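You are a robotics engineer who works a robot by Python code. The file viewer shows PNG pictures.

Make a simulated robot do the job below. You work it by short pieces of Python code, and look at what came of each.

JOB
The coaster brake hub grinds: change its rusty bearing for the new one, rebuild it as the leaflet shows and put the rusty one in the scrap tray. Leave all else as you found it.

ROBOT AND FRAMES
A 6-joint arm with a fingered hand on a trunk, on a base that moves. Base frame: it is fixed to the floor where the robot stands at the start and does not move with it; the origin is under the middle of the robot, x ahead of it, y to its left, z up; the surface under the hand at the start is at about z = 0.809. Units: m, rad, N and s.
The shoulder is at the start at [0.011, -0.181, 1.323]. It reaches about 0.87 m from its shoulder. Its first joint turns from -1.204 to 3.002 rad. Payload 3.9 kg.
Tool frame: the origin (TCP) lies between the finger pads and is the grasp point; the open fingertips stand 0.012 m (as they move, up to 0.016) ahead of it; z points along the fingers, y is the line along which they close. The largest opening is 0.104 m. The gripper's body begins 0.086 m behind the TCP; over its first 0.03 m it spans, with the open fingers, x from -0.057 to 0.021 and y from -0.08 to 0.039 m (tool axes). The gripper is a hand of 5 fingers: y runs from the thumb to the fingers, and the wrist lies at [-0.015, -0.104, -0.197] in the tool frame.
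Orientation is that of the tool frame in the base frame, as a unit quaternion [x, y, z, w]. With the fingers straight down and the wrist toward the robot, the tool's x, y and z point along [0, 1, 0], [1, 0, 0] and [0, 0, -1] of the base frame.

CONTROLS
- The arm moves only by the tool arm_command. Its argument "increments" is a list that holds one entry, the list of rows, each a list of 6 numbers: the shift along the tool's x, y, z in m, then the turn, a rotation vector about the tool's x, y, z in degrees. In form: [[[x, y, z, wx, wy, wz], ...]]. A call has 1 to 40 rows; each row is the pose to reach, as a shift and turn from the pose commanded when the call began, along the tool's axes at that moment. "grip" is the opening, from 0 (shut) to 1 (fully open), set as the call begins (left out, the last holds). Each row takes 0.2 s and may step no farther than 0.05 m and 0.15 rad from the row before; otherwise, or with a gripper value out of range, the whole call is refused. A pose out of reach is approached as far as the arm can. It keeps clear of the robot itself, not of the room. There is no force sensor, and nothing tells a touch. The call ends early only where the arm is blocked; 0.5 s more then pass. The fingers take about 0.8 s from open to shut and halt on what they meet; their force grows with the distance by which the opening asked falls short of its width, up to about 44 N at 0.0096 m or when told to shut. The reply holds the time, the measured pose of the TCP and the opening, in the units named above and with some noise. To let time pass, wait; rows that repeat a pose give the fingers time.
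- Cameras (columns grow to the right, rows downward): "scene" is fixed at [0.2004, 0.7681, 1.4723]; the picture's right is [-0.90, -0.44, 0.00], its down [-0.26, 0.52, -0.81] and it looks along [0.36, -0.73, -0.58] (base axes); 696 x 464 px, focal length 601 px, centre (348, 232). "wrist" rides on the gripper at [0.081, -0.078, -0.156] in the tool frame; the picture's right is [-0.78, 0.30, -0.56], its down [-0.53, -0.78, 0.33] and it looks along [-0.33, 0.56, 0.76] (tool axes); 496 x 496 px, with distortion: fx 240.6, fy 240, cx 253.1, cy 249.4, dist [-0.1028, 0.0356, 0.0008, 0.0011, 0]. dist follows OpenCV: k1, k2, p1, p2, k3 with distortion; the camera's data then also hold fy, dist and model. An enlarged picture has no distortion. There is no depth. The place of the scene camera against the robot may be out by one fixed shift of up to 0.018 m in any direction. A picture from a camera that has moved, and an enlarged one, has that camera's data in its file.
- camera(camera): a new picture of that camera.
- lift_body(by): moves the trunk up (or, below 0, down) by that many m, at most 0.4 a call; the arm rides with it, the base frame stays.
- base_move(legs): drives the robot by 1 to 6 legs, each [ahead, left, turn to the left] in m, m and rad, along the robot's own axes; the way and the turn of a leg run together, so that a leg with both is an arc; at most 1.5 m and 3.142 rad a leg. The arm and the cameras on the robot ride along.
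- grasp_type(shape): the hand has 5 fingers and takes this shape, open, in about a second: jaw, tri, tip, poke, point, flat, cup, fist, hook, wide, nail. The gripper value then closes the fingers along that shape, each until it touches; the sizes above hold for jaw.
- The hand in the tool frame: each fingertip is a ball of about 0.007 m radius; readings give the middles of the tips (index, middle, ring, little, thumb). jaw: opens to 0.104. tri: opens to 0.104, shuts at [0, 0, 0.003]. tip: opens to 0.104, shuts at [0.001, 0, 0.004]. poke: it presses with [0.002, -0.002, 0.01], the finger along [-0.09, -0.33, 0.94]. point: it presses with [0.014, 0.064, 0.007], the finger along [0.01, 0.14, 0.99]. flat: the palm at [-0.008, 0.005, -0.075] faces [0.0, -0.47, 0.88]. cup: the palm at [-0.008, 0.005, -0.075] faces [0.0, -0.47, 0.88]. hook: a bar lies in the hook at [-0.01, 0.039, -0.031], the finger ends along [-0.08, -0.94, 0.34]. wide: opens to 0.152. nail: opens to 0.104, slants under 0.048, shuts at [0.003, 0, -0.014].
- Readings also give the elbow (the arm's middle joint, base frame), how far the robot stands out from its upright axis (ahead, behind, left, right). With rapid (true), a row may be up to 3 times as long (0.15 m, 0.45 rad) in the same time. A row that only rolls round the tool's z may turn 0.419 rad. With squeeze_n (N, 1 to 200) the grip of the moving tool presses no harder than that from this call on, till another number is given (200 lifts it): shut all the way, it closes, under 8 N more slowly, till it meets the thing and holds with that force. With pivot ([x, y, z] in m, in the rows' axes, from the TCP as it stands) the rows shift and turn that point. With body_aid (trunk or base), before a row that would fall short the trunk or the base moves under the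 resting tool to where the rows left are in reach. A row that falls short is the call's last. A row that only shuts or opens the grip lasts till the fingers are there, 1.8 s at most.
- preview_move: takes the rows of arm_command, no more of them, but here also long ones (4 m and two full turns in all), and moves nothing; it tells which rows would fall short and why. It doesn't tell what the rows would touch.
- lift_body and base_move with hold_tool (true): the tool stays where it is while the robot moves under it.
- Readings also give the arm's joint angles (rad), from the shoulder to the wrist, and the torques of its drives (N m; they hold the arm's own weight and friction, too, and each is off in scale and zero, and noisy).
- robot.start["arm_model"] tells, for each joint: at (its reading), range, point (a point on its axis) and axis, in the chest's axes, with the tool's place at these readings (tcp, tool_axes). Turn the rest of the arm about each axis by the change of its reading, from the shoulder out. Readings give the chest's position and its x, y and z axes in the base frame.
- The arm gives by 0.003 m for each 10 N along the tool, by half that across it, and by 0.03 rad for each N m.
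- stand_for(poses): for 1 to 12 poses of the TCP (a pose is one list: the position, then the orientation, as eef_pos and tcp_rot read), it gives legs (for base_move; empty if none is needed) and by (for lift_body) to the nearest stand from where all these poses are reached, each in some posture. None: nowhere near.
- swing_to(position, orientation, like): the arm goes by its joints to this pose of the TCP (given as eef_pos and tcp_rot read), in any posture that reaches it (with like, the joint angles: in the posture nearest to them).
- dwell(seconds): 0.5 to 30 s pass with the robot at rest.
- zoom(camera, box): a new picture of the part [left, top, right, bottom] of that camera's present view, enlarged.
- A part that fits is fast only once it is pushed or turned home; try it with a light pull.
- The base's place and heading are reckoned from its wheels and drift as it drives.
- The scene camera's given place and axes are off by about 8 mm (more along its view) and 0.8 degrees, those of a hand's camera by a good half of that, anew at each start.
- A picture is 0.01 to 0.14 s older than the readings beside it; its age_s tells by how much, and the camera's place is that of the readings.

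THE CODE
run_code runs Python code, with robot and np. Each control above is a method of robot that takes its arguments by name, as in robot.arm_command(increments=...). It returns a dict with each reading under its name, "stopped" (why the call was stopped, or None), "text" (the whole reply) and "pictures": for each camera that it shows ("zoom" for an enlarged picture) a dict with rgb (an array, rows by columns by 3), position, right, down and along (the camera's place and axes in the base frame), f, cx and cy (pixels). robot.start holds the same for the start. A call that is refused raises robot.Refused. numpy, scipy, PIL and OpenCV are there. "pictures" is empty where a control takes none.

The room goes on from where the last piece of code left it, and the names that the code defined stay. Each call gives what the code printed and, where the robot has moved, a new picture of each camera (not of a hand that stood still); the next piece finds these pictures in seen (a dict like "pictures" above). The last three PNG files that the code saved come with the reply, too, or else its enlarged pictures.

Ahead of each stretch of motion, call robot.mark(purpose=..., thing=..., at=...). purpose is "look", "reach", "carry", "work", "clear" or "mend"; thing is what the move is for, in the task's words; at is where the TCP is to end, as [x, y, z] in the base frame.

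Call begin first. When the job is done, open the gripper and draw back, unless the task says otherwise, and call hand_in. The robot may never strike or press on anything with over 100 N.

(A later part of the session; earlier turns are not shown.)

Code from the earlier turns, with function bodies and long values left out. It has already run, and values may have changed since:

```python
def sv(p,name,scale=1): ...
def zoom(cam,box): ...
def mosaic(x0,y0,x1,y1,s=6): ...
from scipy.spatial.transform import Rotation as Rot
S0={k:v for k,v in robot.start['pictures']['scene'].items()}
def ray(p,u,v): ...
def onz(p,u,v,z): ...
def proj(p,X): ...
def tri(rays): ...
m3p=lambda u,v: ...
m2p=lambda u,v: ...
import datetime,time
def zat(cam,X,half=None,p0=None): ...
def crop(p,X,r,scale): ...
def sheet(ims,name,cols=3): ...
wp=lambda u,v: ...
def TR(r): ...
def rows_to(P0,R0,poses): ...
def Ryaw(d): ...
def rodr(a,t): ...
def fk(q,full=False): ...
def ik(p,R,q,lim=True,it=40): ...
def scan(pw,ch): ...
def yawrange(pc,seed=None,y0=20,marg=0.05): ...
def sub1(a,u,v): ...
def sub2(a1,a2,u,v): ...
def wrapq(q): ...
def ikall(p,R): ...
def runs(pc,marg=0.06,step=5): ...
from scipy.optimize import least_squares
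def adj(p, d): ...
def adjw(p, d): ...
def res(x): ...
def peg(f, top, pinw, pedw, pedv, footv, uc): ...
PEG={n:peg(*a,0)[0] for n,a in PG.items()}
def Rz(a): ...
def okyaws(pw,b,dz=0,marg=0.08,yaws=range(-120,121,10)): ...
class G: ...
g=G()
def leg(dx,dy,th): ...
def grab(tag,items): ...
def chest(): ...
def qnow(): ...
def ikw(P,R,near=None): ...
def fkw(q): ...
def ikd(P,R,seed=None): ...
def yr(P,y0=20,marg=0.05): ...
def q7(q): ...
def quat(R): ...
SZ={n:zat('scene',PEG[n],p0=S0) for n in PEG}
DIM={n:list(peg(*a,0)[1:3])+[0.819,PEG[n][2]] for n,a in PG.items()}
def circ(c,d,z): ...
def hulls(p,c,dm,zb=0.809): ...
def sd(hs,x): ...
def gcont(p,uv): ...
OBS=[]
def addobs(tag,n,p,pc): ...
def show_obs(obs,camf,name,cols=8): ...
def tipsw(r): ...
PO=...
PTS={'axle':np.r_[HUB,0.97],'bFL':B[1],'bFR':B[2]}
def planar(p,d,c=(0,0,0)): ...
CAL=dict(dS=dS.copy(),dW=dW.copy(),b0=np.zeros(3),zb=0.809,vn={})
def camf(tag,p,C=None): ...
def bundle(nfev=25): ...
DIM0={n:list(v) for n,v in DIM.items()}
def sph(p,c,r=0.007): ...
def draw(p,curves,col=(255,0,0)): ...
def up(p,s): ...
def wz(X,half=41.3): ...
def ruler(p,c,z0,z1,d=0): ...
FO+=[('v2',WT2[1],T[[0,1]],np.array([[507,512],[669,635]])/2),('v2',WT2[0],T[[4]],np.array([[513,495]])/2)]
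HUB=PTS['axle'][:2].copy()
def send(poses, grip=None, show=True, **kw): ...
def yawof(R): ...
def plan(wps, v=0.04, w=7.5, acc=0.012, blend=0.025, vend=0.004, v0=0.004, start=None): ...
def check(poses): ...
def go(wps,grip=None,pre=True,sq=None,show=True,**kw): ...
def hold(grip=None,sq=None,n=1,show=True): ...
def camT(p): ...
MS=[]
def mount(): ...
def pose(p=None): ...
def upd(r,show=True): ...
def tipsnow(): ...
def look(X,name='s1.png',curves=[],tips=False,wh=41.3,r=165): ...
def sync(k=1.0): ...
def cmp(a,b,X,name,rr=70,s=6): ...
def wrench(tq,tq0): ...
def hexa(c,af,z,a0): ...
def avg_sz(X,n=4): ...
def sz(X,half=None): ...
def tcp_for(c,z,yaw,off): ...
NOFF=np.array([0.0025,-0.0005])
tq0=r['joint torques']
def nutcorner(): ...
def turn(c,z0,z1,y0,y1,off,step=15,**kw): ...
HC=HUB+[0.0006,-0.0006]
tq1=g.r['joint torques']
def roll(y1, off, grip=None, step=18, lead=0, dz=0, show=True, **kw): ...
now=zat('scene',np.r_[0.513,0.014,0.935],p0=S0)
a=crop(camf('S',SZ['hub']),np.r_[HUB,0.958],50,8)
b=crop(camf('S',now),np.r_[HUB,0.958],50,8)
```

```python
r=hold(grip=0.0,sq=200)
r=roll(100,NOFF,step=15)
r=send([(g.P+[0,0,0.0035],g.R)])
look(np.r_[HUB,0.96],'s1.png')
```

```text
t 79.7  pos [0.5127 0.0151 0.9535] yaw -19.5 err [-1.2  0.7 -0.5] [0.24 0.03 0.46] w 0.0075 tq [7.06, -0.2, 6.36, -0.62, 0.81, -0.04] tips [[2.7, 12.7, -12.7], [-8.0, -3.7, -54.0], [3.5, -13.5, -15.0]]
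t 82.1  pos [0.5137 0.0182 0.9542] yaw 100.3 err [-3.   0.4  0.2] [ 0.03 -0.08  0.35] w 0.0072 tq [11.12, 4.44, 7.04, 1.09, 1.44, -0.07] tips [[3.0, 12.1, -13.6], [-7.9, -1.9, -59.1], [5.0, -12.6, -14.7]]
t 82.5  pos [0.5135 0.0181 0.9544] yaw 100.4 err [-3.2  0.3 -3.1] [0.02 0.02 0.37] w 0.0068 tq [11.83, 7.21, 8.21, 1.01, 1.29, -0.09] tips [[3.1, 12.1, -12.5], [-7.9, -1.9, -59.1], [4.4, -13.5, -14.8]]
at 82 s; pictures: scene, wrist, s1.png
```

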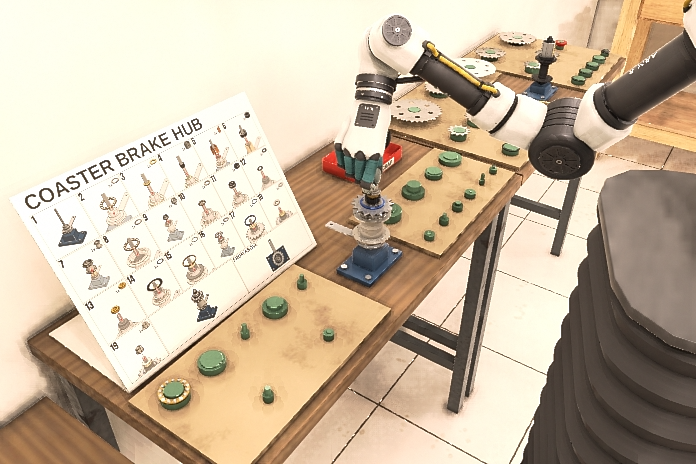

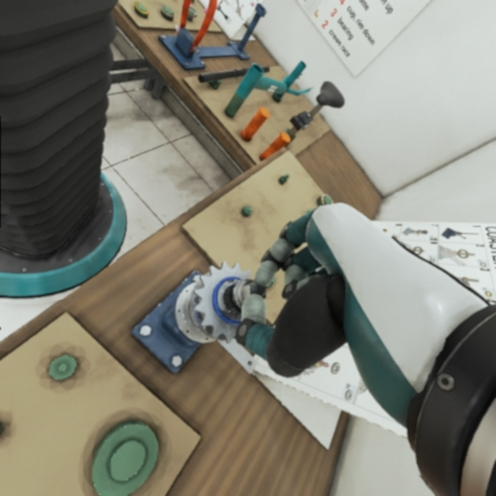

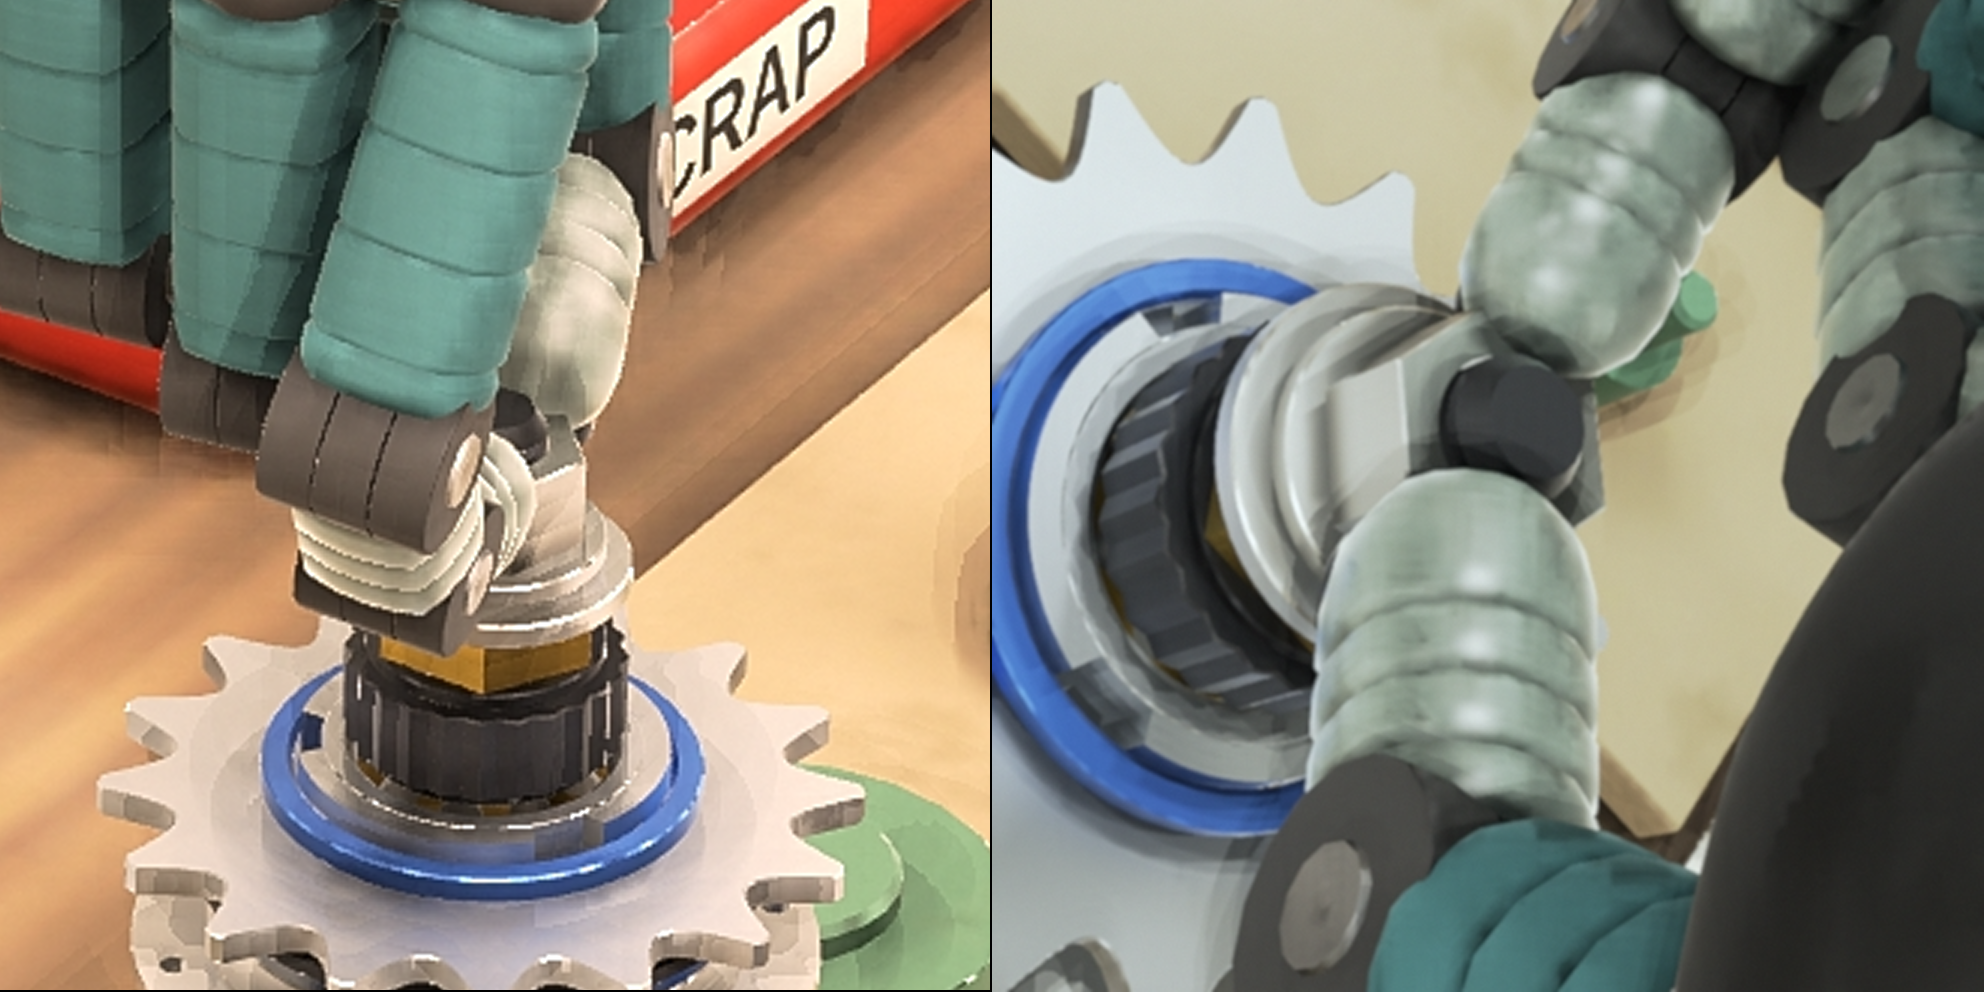

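```python
HC=HUB+[0.001,-0.0004]
def arc(c,z1,y1,off,grip=None,step=16,lead=0,show=True,sq=None):
    y0=yawof(g.R);d=y1-y0;n=max(2,int(np.ceil(abs(d)/step*1.25)));z0=g.P[2]
    c0=(g.P+g.R@np.r_[off,0])[:2]
    t=np.arange(1,n+1)/n;s=0.55*t+0.45*(0.5-0.5*np.cos(np.pi*t))
    ps=[(g.P,g.R)]*lead+[(tcp_for(c0+(np.array(c)-c0)*a,z0+(z1-z0)*a,y0+d*a,off),Ryaw(y0+d*a)) for a in s]
    return send(ps,grip,show,rapid=True,**({'squeeze_n':sq} if sq else {}))
def snap(X,r=50,s=5):
    return crop(camf('S',sz(X)),X,r,s)['rgb']
ang=200;SN=[]
for k in range(2):
    zb=0.9535+ang/360*0.001
    arc(HC,zb,-20,NOFF,grip=0.22,lead=2,step=20)
    SN.append(snap(np.r_[HUB,0.96]))
    hold(grip=0.0,sq=200)
    arc(HC,zb+0.004,100,NOFF);ang+=120
    if g.mP[2]-g.P[2]>-0.0012:print('risen?');break
sheet(SN,'s2.png');look(np.r_[HUB,0.96],'s1.png')
```

```text
t 85.6  pos [0.5136 0.015  0.9549] yaw -20.1 err [-0.8  0.4  0.9] [-0.09 -0.21 -0.07] w 0.0229 tq [7.34, -1.25, 6.41, -1.0, 0.7, -0.11] tips [[2.3, 19.2, -12.8], [-8.6, -4.2, -47.0], [1.3, -18.5, -15.2]]
t 87.2  pos [0.5122 0.0151 0.955 ] yaw -19.9 err [-2.1  0.5  0.9] [ 0.05 -0.07  0.1 ] w 0.0069 tq [6.05, -0.21, 5.58, -0.59, 0.65, -0.07] tips [[3.3, 12.2, -11.2], [-8.1, -4.0, -53.8], [2.4, -12.3, -15.1]]
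t 89.7  pos [0.5132 0.0189 0.9563] yaw 100.1 err [-3.9  0.9 -1.7] [-0.17  0.44  0.14] w 0.0056 tq [12.35, 9.8, 7.89, -0.13, 1.89, -0.26] tips [[3.3, 12.2, -11.2], [-8.0, -2.7, -57.9], [2.9, -13.2, -13.9]]
t 92.8  pos [0.515  0.0144 0.9551] yaw -19.9 err [ 0.7 -0.2  0.7] [-0.01 -0.11  0.11] w 0.0229 tq [7.4, -0.9, 6.53, -0.91, 0.76, -0.01] tips [[2.5, 18.9, -13.4], [-8.9, -3.9, -47.1], [3.6, -19.0, -15.5]]
t 93.9  pos [0.5147 0.0145 0.9554] yaw -19.9 err [ 0.4 -0.1  1. ] [ 0.03 -0.02  0.07] w 0.0088 tq [6.5, -0.64, 5.7, -0.55, 0.75, -0.13] tips [[3.3, 10.9, -12.3], [-9.1, -3.2, -49.6], [1.4, -14.9, -14.8]]
t 96.4  pos [0.5131 0.0187 0.956 ] yaw 100.2 err [-4.   0.7 -2.4] [-0.09  0.23  0.21] w 0.0055 tq [11.53, 8.37, 6.83, -0.09, 1.24, -0.18] tips [[2.7, 11.7, -12.3], [-9.3, -1.4, -58.6], [3.6, -12.3, -13.7]]
at 96 s; pictures: scene, wrist, s2.png, s1.png
```

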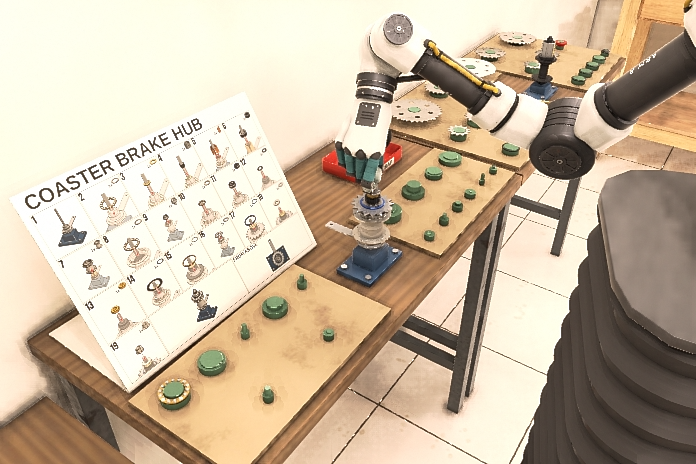

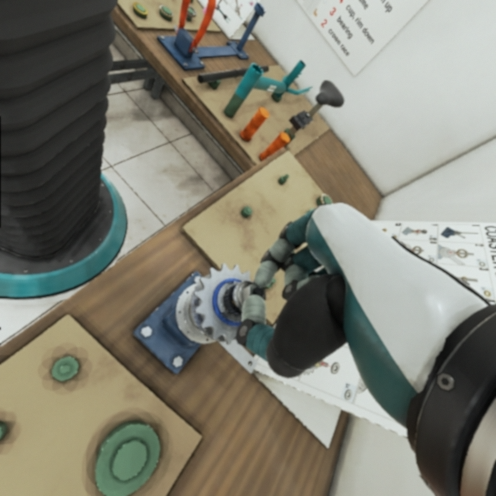

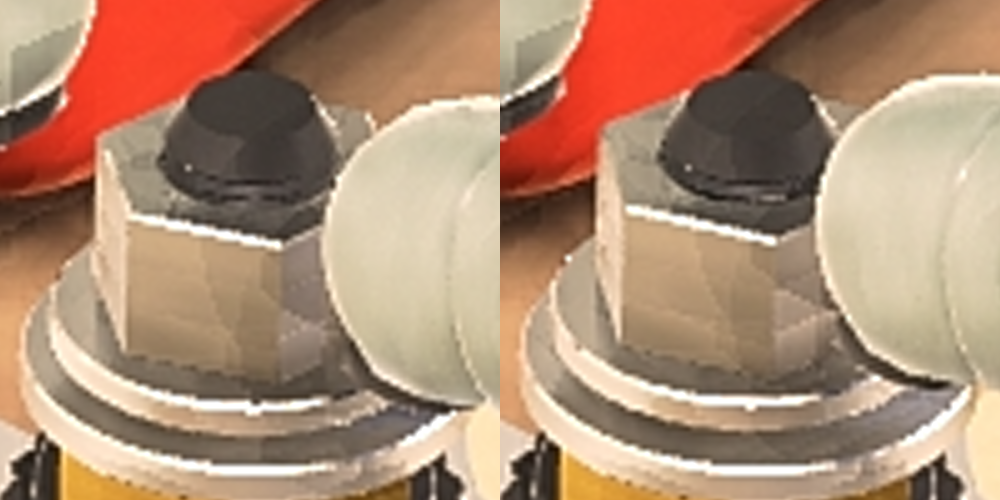

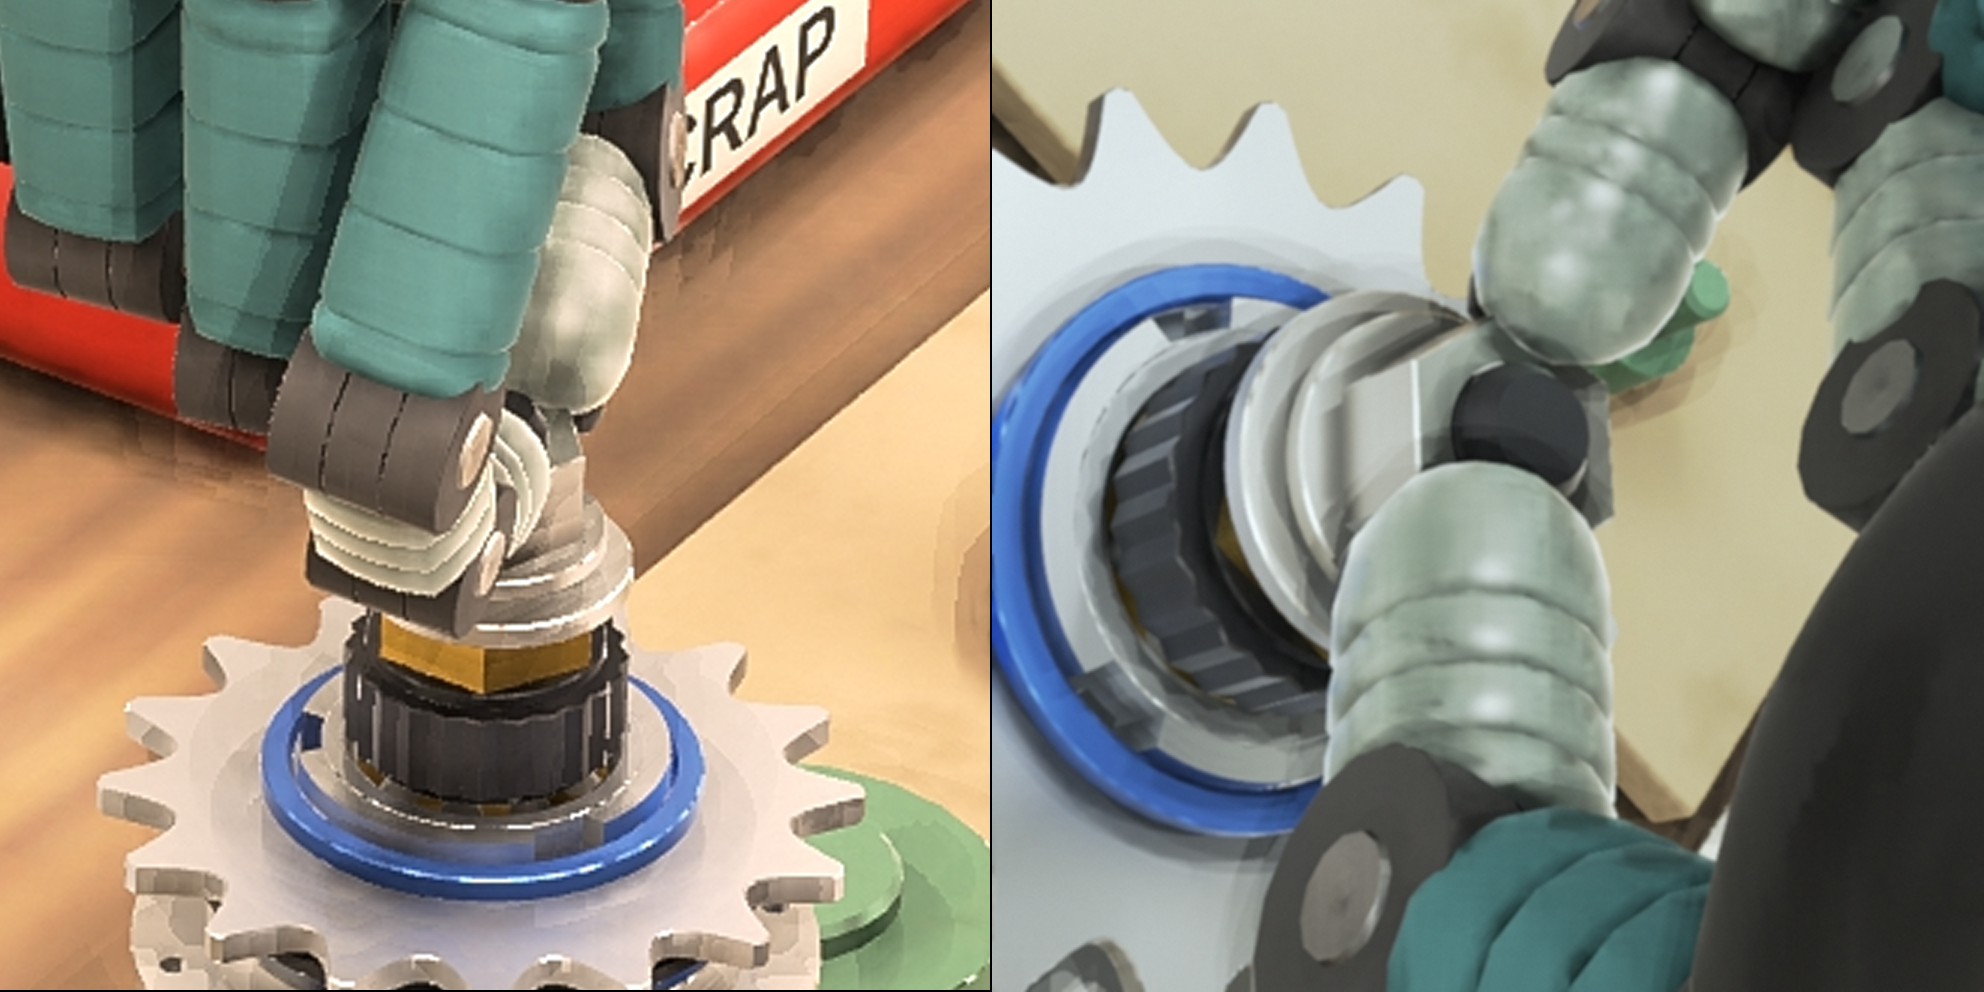

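```python
SN=[]
for k in range(3):
    zb=0.9525+ang/360*0.001
    arc(HC,zb,-20,NOFF,grip=0.22,lead=2,step=20,show=False)
    SN.append(snap(np.r_[HUB,0.96]))
    hold(grip=0.0,sq=200);z0=g.mP[2]
    arc(HC,zb+0.0045,100,NOFF,step=14);ang+=120
    if g.mP[2]-g.P[2]>-0.001:print('risen?');break
print(ang);sheet(SN,'s2.png');look(np.r_[HUB,0.96],'s1.png')
```

```text
t 101.0  pos [0.5132 0.0169 0.9549] yaw -20.1 err [-1.2  2.3  1.2] [ 0.17  0.13 -0.06] w 0.0075 tq [6.23, 0.54, 6.0, -0.66, 0.76, -0.1] tips [[3.6, 12.0, -13.4], [-9.3, -3.5, -54.9], [1.7, -12.2, -15.1]]
t 103.6  pos [0.5133 0.0178 0.9557] yaw 100.2 err [-3.8 -0.2 -2.5] [-0.3   0.37  0.19] w 0.0055 tq [12.7, 7.2, 7.6, 0.17, 1.6, -0.23] tips [[3.7, 11.3, -11.7], [-8.8, -3.1, -59.4], [3.2, -12.7, -14.3]]
t 108.4  pos [0.5126 0.0156 0.956 ] yaw -19.8 err [-1.7  1.   1.9] [ 0.3  -0.15  0.21] w 0.0079 tq [6.22, 0.05, 6.22, -0.75, 1.1, -0.06] tips [[2.3, 12.1, -13.4], [-8.0, -3.0, -54.4], [2.2, -12.8, -14.9]]
t 111.1  pos [0.5121 0.018  0.9581] yaw 100.0 err [-5.  -0.  -0.4] [-0.38  0.33  0.03] w 0.0065 tq [12.16, 5.64, 7.06, 0.41, 2.15, -0.27] tips [[2.3, 12.1, -13.4], [-7.7, -1.9, -59.3], [2.7, -13.1, -14.4]]
risen?
680
at 111 s; pictures: scene, wrist, s2.png, s1.png
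```

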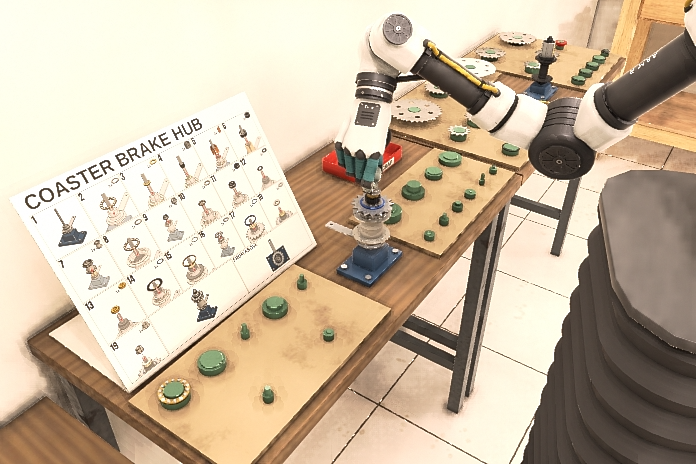

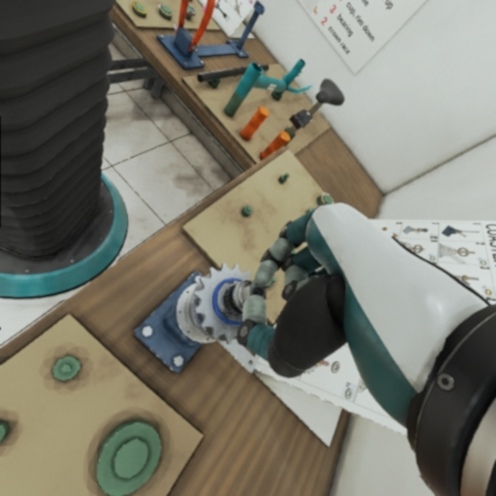

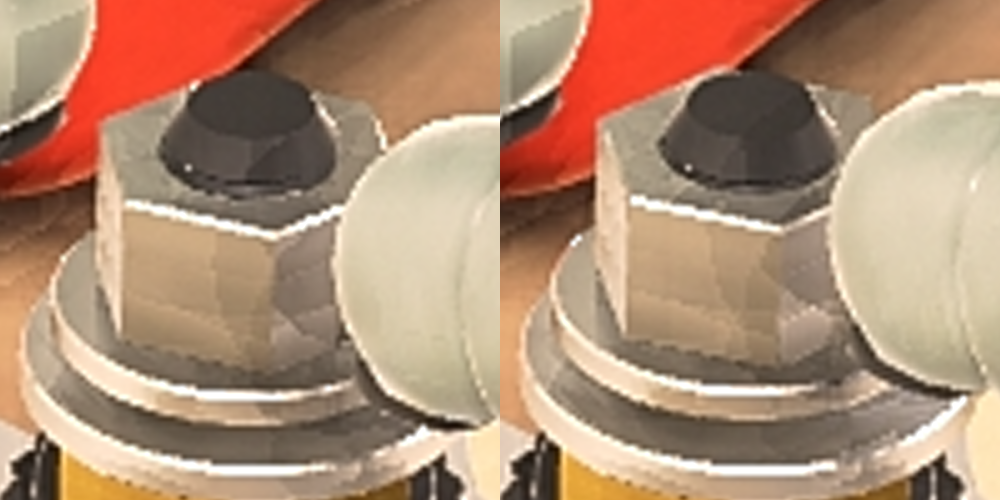

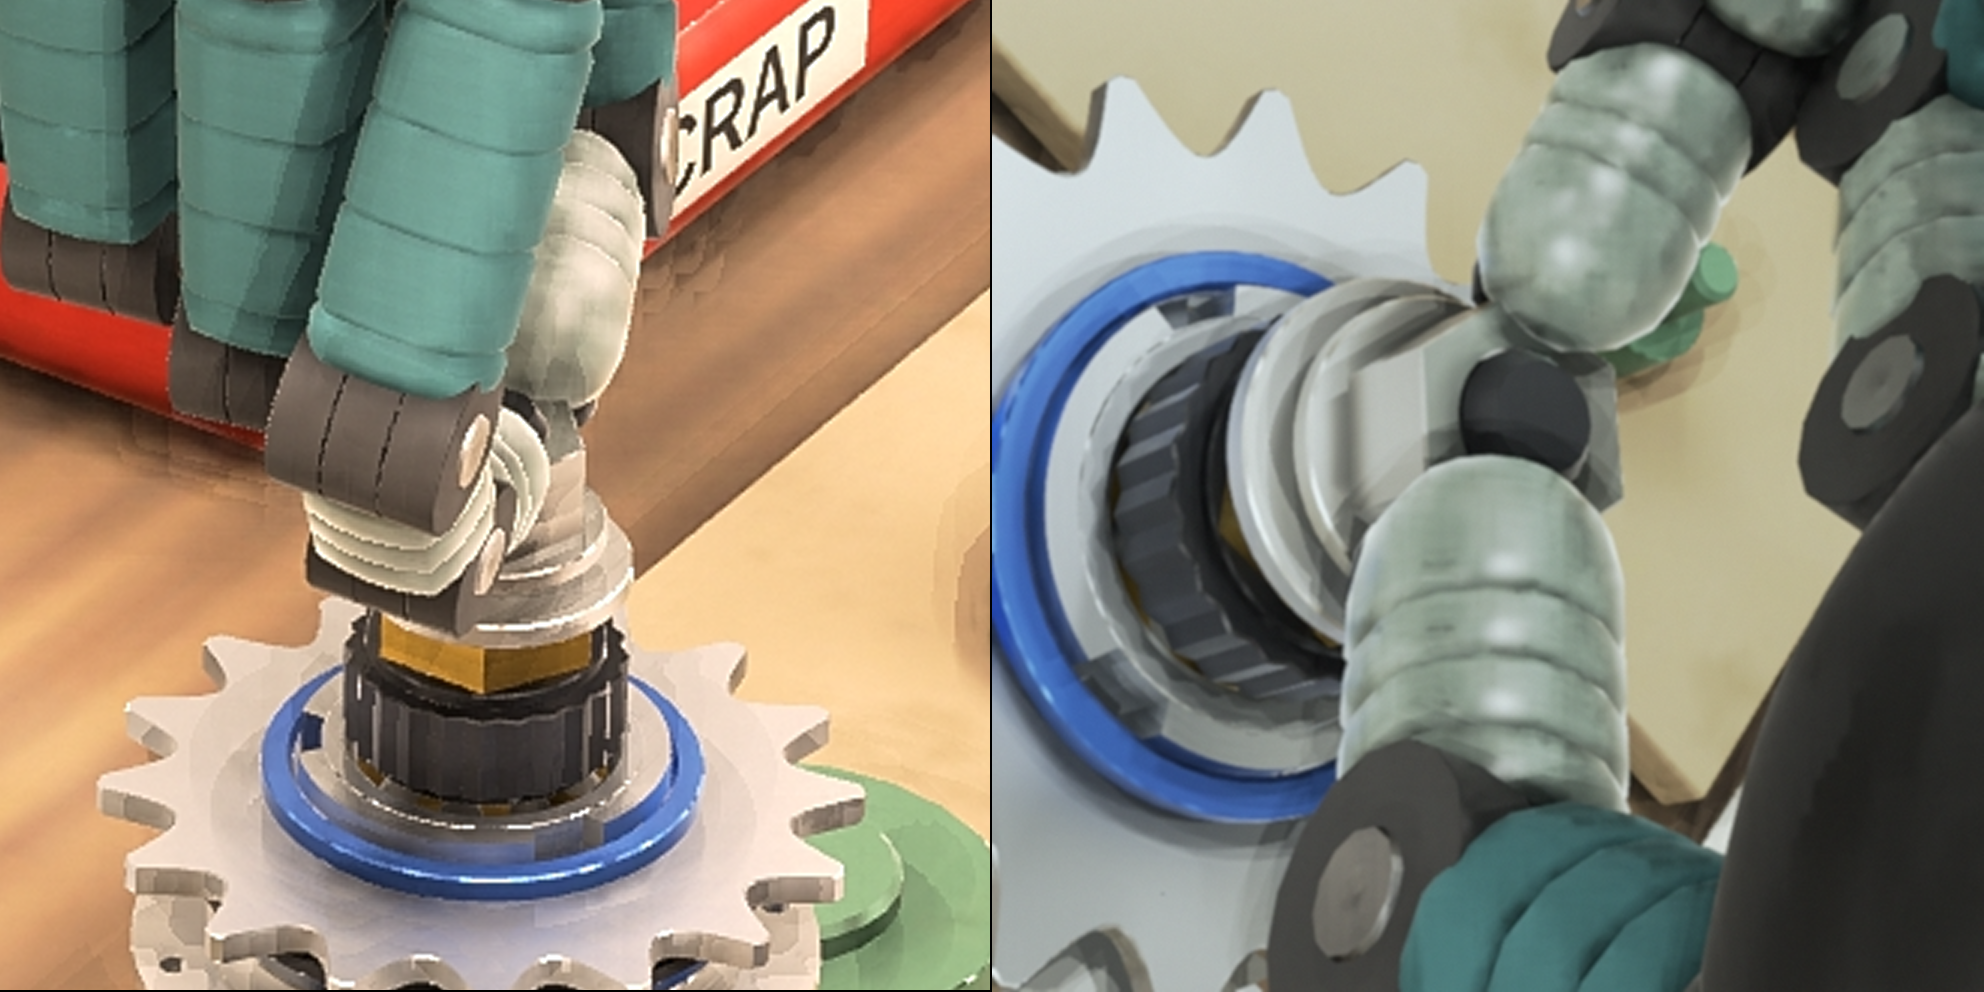

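```python
def calview(tag,skip=()):
    o=grab(tag,{n:PEG[n] for n in PEG if n!='L5'});used=[]
    for n,p in o.items():
        if n in skip:continue
        try:
            pc=camf('w',p);c=gcont(p,proj(pc,[*PEG[n][:2],0.816])[0])
            hs=hulls(pc,PEG[n],DIM[n],CAL['zb'])
            s=least_squares(lambda d:sd(hs,c-d),[0.,0.]);e=np.abs(s.fun).max()
            if e<3.5 and np.abs(s.x).max()<40:OBS.append(dict(tag=tag,n=n,p=p,c=c));used.append((n,s.x.round(0).tolist()))
        except Exception as ex:pass
    return used
print(calview('a0'))
SN=[snap(np.r_[HUB,0.96])]
t0=time.time()
for k in range(2):
    zb=0.9525+ang/360*0.001
    arc(HC,zb,-20,NOFF,grip=0.22,lead=2,step=20,show=False)
    SN.append(snap(np.r_[HUB,0.96]));print(calview('b%d'%k))
    hold(grip=0.0,sq=200);z0=g.mP[2]
    arc(HC,zb+0.0045,100,NOFF,step=11);ang+=120
    SN.append(snap(np.r_[HUB,0.96]));print(calview('c%d'%k))
    if g.mP[2]-g.P[2]>-0.001:print('risen?');break
print(ang,time.time()-t0);sheet(SN,'s2.png');look(np.r_[HUB,0.96],'s1.png')
```

```text
[('r1', [-14.0, -14.0]), ('l1', [-8.0, -13.0]), ('l2', [-7.0, -11.0]), ('R1', [-10.0, -13.0])]
[('r1', [5.0, -4.0]), ('r3', [4.0, -3.0]), ('r4', [5.0, -3.0]), ('L1', [8.0, -1.0]), ('L2', [10.0, -0.0])]
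t 115.5  pos [0.5124 0.0155 0.9561] yaw -19.9 err [-1.9  0.9  1.7] [-0.18  0.16  0.07] w 0.0089 tq [7.25, 0.46, 5.83, -0.57, 0.86, -0.05] tips [[3.0, 12.1, -13.8], [-8.1, -3.5, -50.1], [3.1, -12.8, -14.8]]
t 118.8  pos [0.5131 0.0177 0.9555] yaw 100.0 err [-4.  -0.4 -3.4] [-0.32  0.29  0.01] w 0.0066 tq [11.74, 6.1, 7.21, 0.75, 1.66, -0.14] tips [[3.0, 12.1, -13.8], [-8.6, -3.3, -58.5], [4.3, -13.3, -14.9]]
[('r1', [-9.0, -11.0]), ('l1', [-8.0, -5.0]), ('l2', [-7.0, -4.0])]
[('r1', [5.0, -1.0]), ('r3', [3.0, -0.0]), ('r4', [3.0, -0.0]), ('L1', [8.0, -2.0]), ('L2', [8.0, -3.0])]
t 123.5  pos [0.5134 0.0154 0.9552] yaw -19.9 err [-0.9  0.8  0.5] [ 0.11 -0.14  0.13] w 0.0074 tq [6.17, 0.71, 6.45, -0.83, 0.93, -0.08] tips [[4.5, 12.3, -13.8], [-7.4, -3.5, -53.9], [1.7, -13.2, -14.9]]
t 126.7  pos [0.514  0.0182 0.9568] yaw 99.8 err [-3.1  0.1 -2.4] [-0.12  0.23 -0.22] w 0.0056 tq [13.51, 8.64, 7.82, 0.2, 1.85, -0.18] tips [[2.0, 12.4, -12.7], [-7.8, -1.4, -58.5], [3.7, -13.3, -13.6]]
[('r1', [2.0, -10.0]), ('l1', [-0.0, -8.0]), ('l2', [0.0, -8.0]), ('R1', [3.0, -12.0])]
920 45.75952863693237
at 127 s; pictures: scene, wrist, s2.png, s1.png
```

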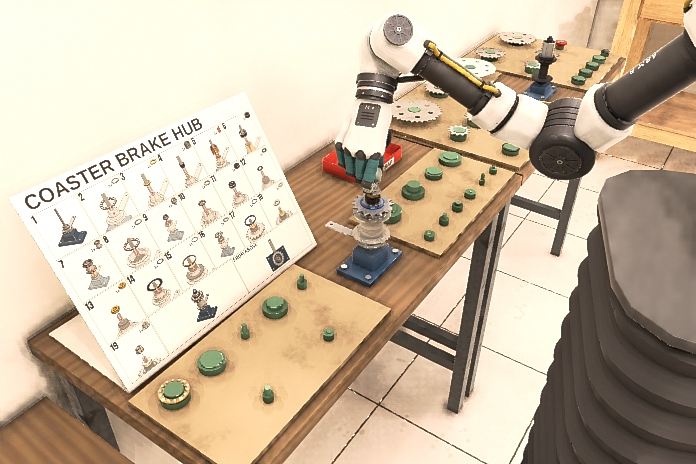

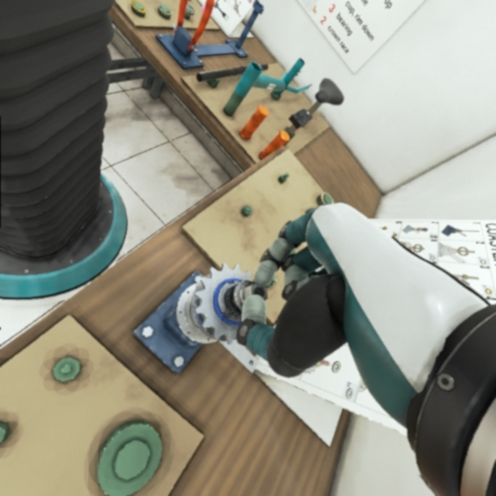

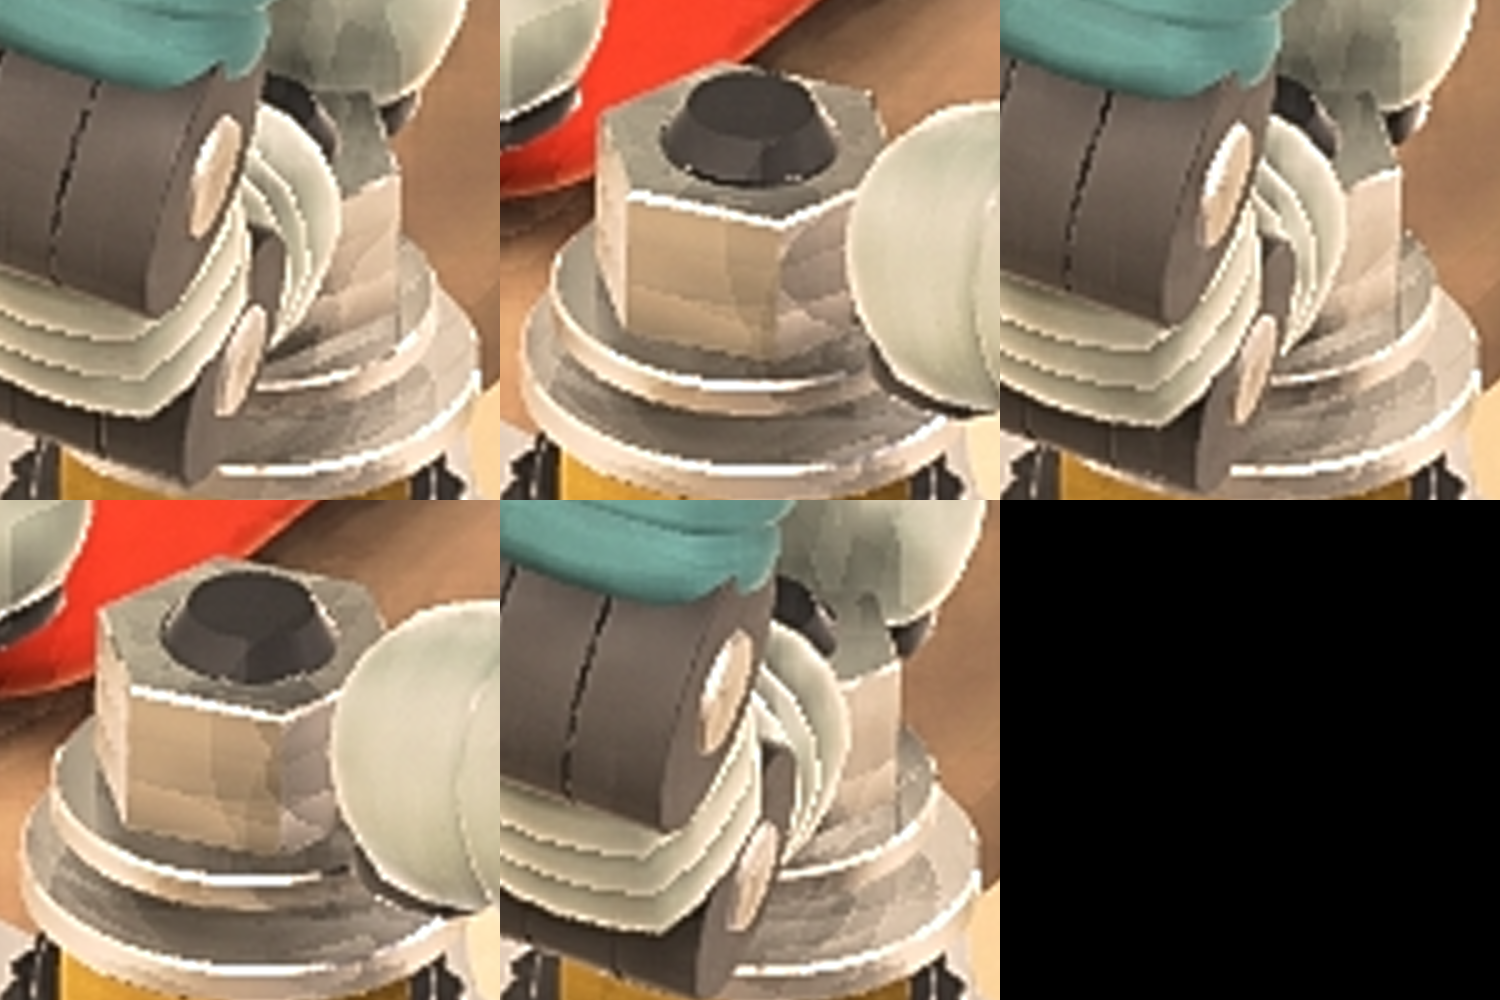

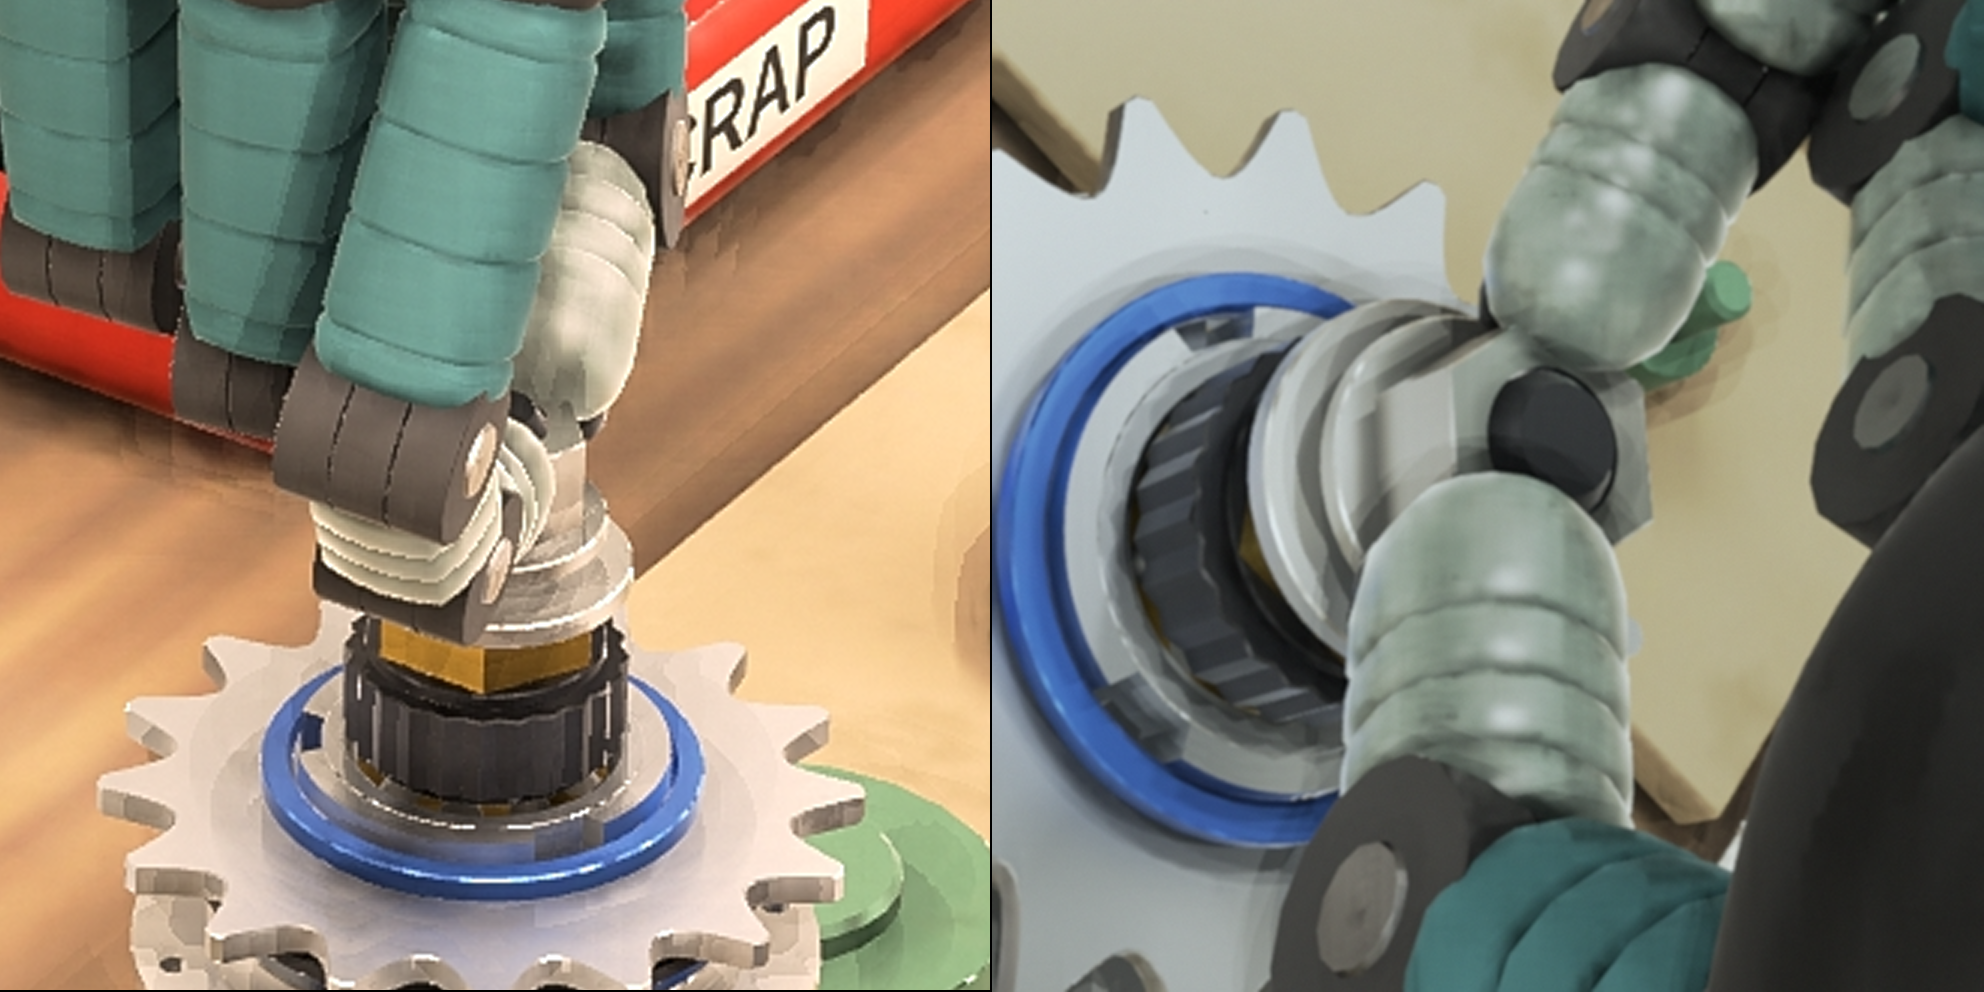

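```python
import inspect
def bundle(nfev=20):
    tags=sorted({o['tag'] for o in OBS}-{'S'});pn=sorted({o['n'] for o in OBS});pt=list(PTS)
    x0=np.r_[CAL['dS'],CAL['dW'],CAL['b0'],CAL['zb'],np.concatenate([CAL['vn'].get(t,np.zeros(6)) for t in tags]),np.concatenate([[*PEG[n][:2],*DIM[n]] for n in pn]),np.concatenate([PTS[n] for n in pt])]
    def un(x):
        C=dict(dS=x[:6],dW=x[6:12],b0=x[12:15],zb=x[15],vn={t:x[16+6*i:22+6*i] for i,t in enumerate(tags)});i0=16+6*len(tags)
        pg={n:x[i0+6*i:i0+6*i+6] for i,n in enumerate(pn)};i0+=6*len(pn)
        return C,pg,{n:x[i0+3*i:i0+3*i+3] for i,n in enumerate(pt)}
    cache={}
    def res(x):
        C,pg,P3=un(x)
        r=[C['dS'][:3]/0.013,C['dS'][3:]/0.014,C['dW'][:3]/0.004,C['dW'][3:]/0.007,C['b0']/[0.005,0.005,0.01],[(C['zb']-0.809)/0.002]]
        for t in tags:r.append(C['vn'][t]/np.r_[[0.0006]*3,[0.0012]*3])
        for n in pn:
            d=DIM0[n];r.append([(pg[n][2]-d[0])/0.001,((pg[n][5]-pg[n][4])-(d[3]-d[2]))/0.002])
        for i,o in enumerate(OBS):
            key=(i,(C['dS'] if o['tag']=='S' else np.r_[C['dW'],C['vn'][o['tag']],C['b0']]).tobytes(),pg[o['n']].tobytes(),C['zb'])
            if key not in cache:cache[key]=sd(hulls(camf(o['tag'],o['p'],C),pg[o['n']],pg[o['n']][2:],C['zb']),o['c'])/2.5
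            r.append(cache[key])
        for n,t,p,uv in PO:r.append((proj(camf(t,p,C),P3[n])[0]-uv)/(0.15 if p is S0 else 1.2))
        for t,p,X,uv in FO:r.append(((proj(camf('w' if t!='S' else t,p,C),X)-uv)/(5 if t=='S' else 7)).ravel())
        return np.concatenate(r)
    s=least_squares(res,x0,x_scale=0.001,max_nfev=nfev,loss='soft_l1',f_scale=2)
    C,pg,P3=un(s.x);CAL.update(C);PTS.update(P3)
    for n in pn:PEG[n]=np.r_[pg[n][:2],pg[n][5]];DIM[n]=list(pg[n][2:])
    cov=np.linalg.pinv(s.jac.T@s.jac);sg=np.sqrt(np.diag(cov))
    print('cost',s.cost,len(s.fun));print({k:v for k,v in CAL.items() if k!='vn'});print({k:(v*1e3).round(1).tolist() for k,v in CAL['vn'].items()});print('sig',sg[:16],'axle sig',sg[-3*len(pt):][:3]);print(PTS);print(s.fun[-(len(PO)*2+sum(f[2].shape[0]*2 for f in FO)):].round(1))
    for n in pn:print(n,PEG[n],(np.array(DIM[n])*1e3).round(1))
bundle();print(mount()[0],np.std([m[0] for m in MS],0))
```

```text
cost 195.19077668330937 4028
{'dS': array([-0.0229,  0.0159,  0.0047,  0.0022,  0.0094,  0.0109]), 'dW': array([ 0.0008,  0.0007,  0.0032,  0.0117, -0.0066,  0.0101]), 'b0': array([0.0018, 0.0005, 0.0046]), 'zb': np.float64(0.80867333701359)}
{'a0': [1.5, -0.2, -0.8, 0.7, -0.9, -2.3], 'b0': [-0.4, 0.0, 0.3, 1.6, 0.2, -0.0], 'b1': [-0.1, 0.7, -0.4, -1.2, 0.9, 1.7], 'c0': [0.6, -0.1, 1.2, 0.8, -0.8, -0.3], 'c1': [-0.5, -0.1, -0.2, -1.8, 0.5, -1.5], 'v0': [0.0, 0.0, -0.8, 0.5, -0.3, 0.0], 'v1': [-0.3, 0.1, 0.1, 0.3, -0.7, 0.5], 'v2': [0.3, -0.0, 0.5, 0.6, 0.6, 0.8]}
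sig [0.0035 0.0028 0.0019 0.0008 0.0011 0.0038 0.0004 0.0006 0.0007 0.0023 0.0015 0.003  0.0016 0.0015 0.0015 0.001 ] axle sig [0.0004 0.0004 0.0008]
{'axle': array([0.5125, 0.017 , 0.9689]), 'bFL': array([0.4942, 0.0652, 0.8127]), 'bFR': array([ 0.4821, -0.0241,  0.813 ])}
[ 1.2  1.8 -0.7  0.4  2.5 -1.  -0.2 -0.1  0.2  0.1 -0.1 -0.1  0.3 -0.3 -0.   0.3 -0.2  0.2  0.2  0.1  0.2  0.3 -1.3  0.5 -1.6  0.5 -0.  -1.2 -0.1 -1.1  0.5
 -2.1]
L1 [0.5845 0.134  0.8341] [  7.8  17.2 819.6 834.1]
L2 [0.5939 0.2036 0.8275] [ 26.9  40.9 819.7 827.5]
L3 [0.6033 0.2733 0.8342] [  7.8  13.2 819.8 834.2]
L4 [0.6126 0.3429 0.8248] [ 32.4  39.6 820.1 824.8]
R1 [ 0.5395 -0.1229  0.8307] [ 29.   53.1 825.7 830.7]
R2 [ 0.526  -0.222   0.8337] [ 30.1  47.9 819.5 833.7]
R3 [ 0.5139 -0.3112  0.8232] [ 32.9  38.7 819.5 823.2]
R4 [ 0.5032 -0.3906  0.8238] [ 32.4  52.  819.5 823.8]
l1 [0.4893 0.2176 0.8236] [  7.5  16.6 820.  823.6]
l2 [0.5081 0.3569 0.8329] [  8.5  14.7 820.1 832.9]
r1 [ 0.4425 -0.0928  0.8225] [  8.   20.2 819.4 822.5]
r2 [ 0.4345 -0.1512  0.8321] [  7.4  19.  819.4 832.1]
r3 [ 0.4267 -0.2095  0.8254] [ 12.5  21.9 819.8 825.4]
r4 [ 0.4188 -0.268   0.8234] [  8.2  22.9 819.8 823.4]
r5 [ 0.4108 -0.3266  0.8339] [  6.9  11.6 819.1 833.9]
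r6 [ 0.4029 -0.3852  0.8268] [  7.5  17.  819.2 826.8]
[ 0.0816 -0.0785 -0.1562] [0.001  0.0008 0.0007]
at 127 s; pictures: none, as the robot has not moved
```

```python
HUB=PTS['axle'][:2].copy();BI=np.array([0.0007,-0.0005]);HC=HUB+BI
robot.mark(purpose='work',thing='axle nut',at=[*tcp_for(HC,0.969,20,[0,0.046-0.020])])
r=arc(HC,0.969,20,[0.0,0.026],grip=0.75,lead=2,step=14) if False else None
c=tcp_for(HC,0.969,20,[0.0,0.024])
ps=[(g.P-[0,0,0.001],g.R)]*2+plan([(*(g.P[:2]),0.969,70),(*c,20)],w=8,start=[*g.P[:2],g.P[2]-0.001,100])
r=send(ps,grip=0.75)
look(np.r_[HUB,0.97],'s1.png',tips=True)
```

```text
t 131.3  pos [0.4895 0.0089 0.9683] yaw 19.9 err [-1.1  0.7 -0.7] [ 0.18  0.08 -0.05] w 0.0765 tq [5.63, 5.52, 7.08, -0.5, 0.98, -0.08] tips [[0.3, 45.9, 3.9], [-8.3, -3.3, -47.1], [-0.2, -48.0, 3.2]]
at 131 s; pictures: scene, wrist, s1.png
```

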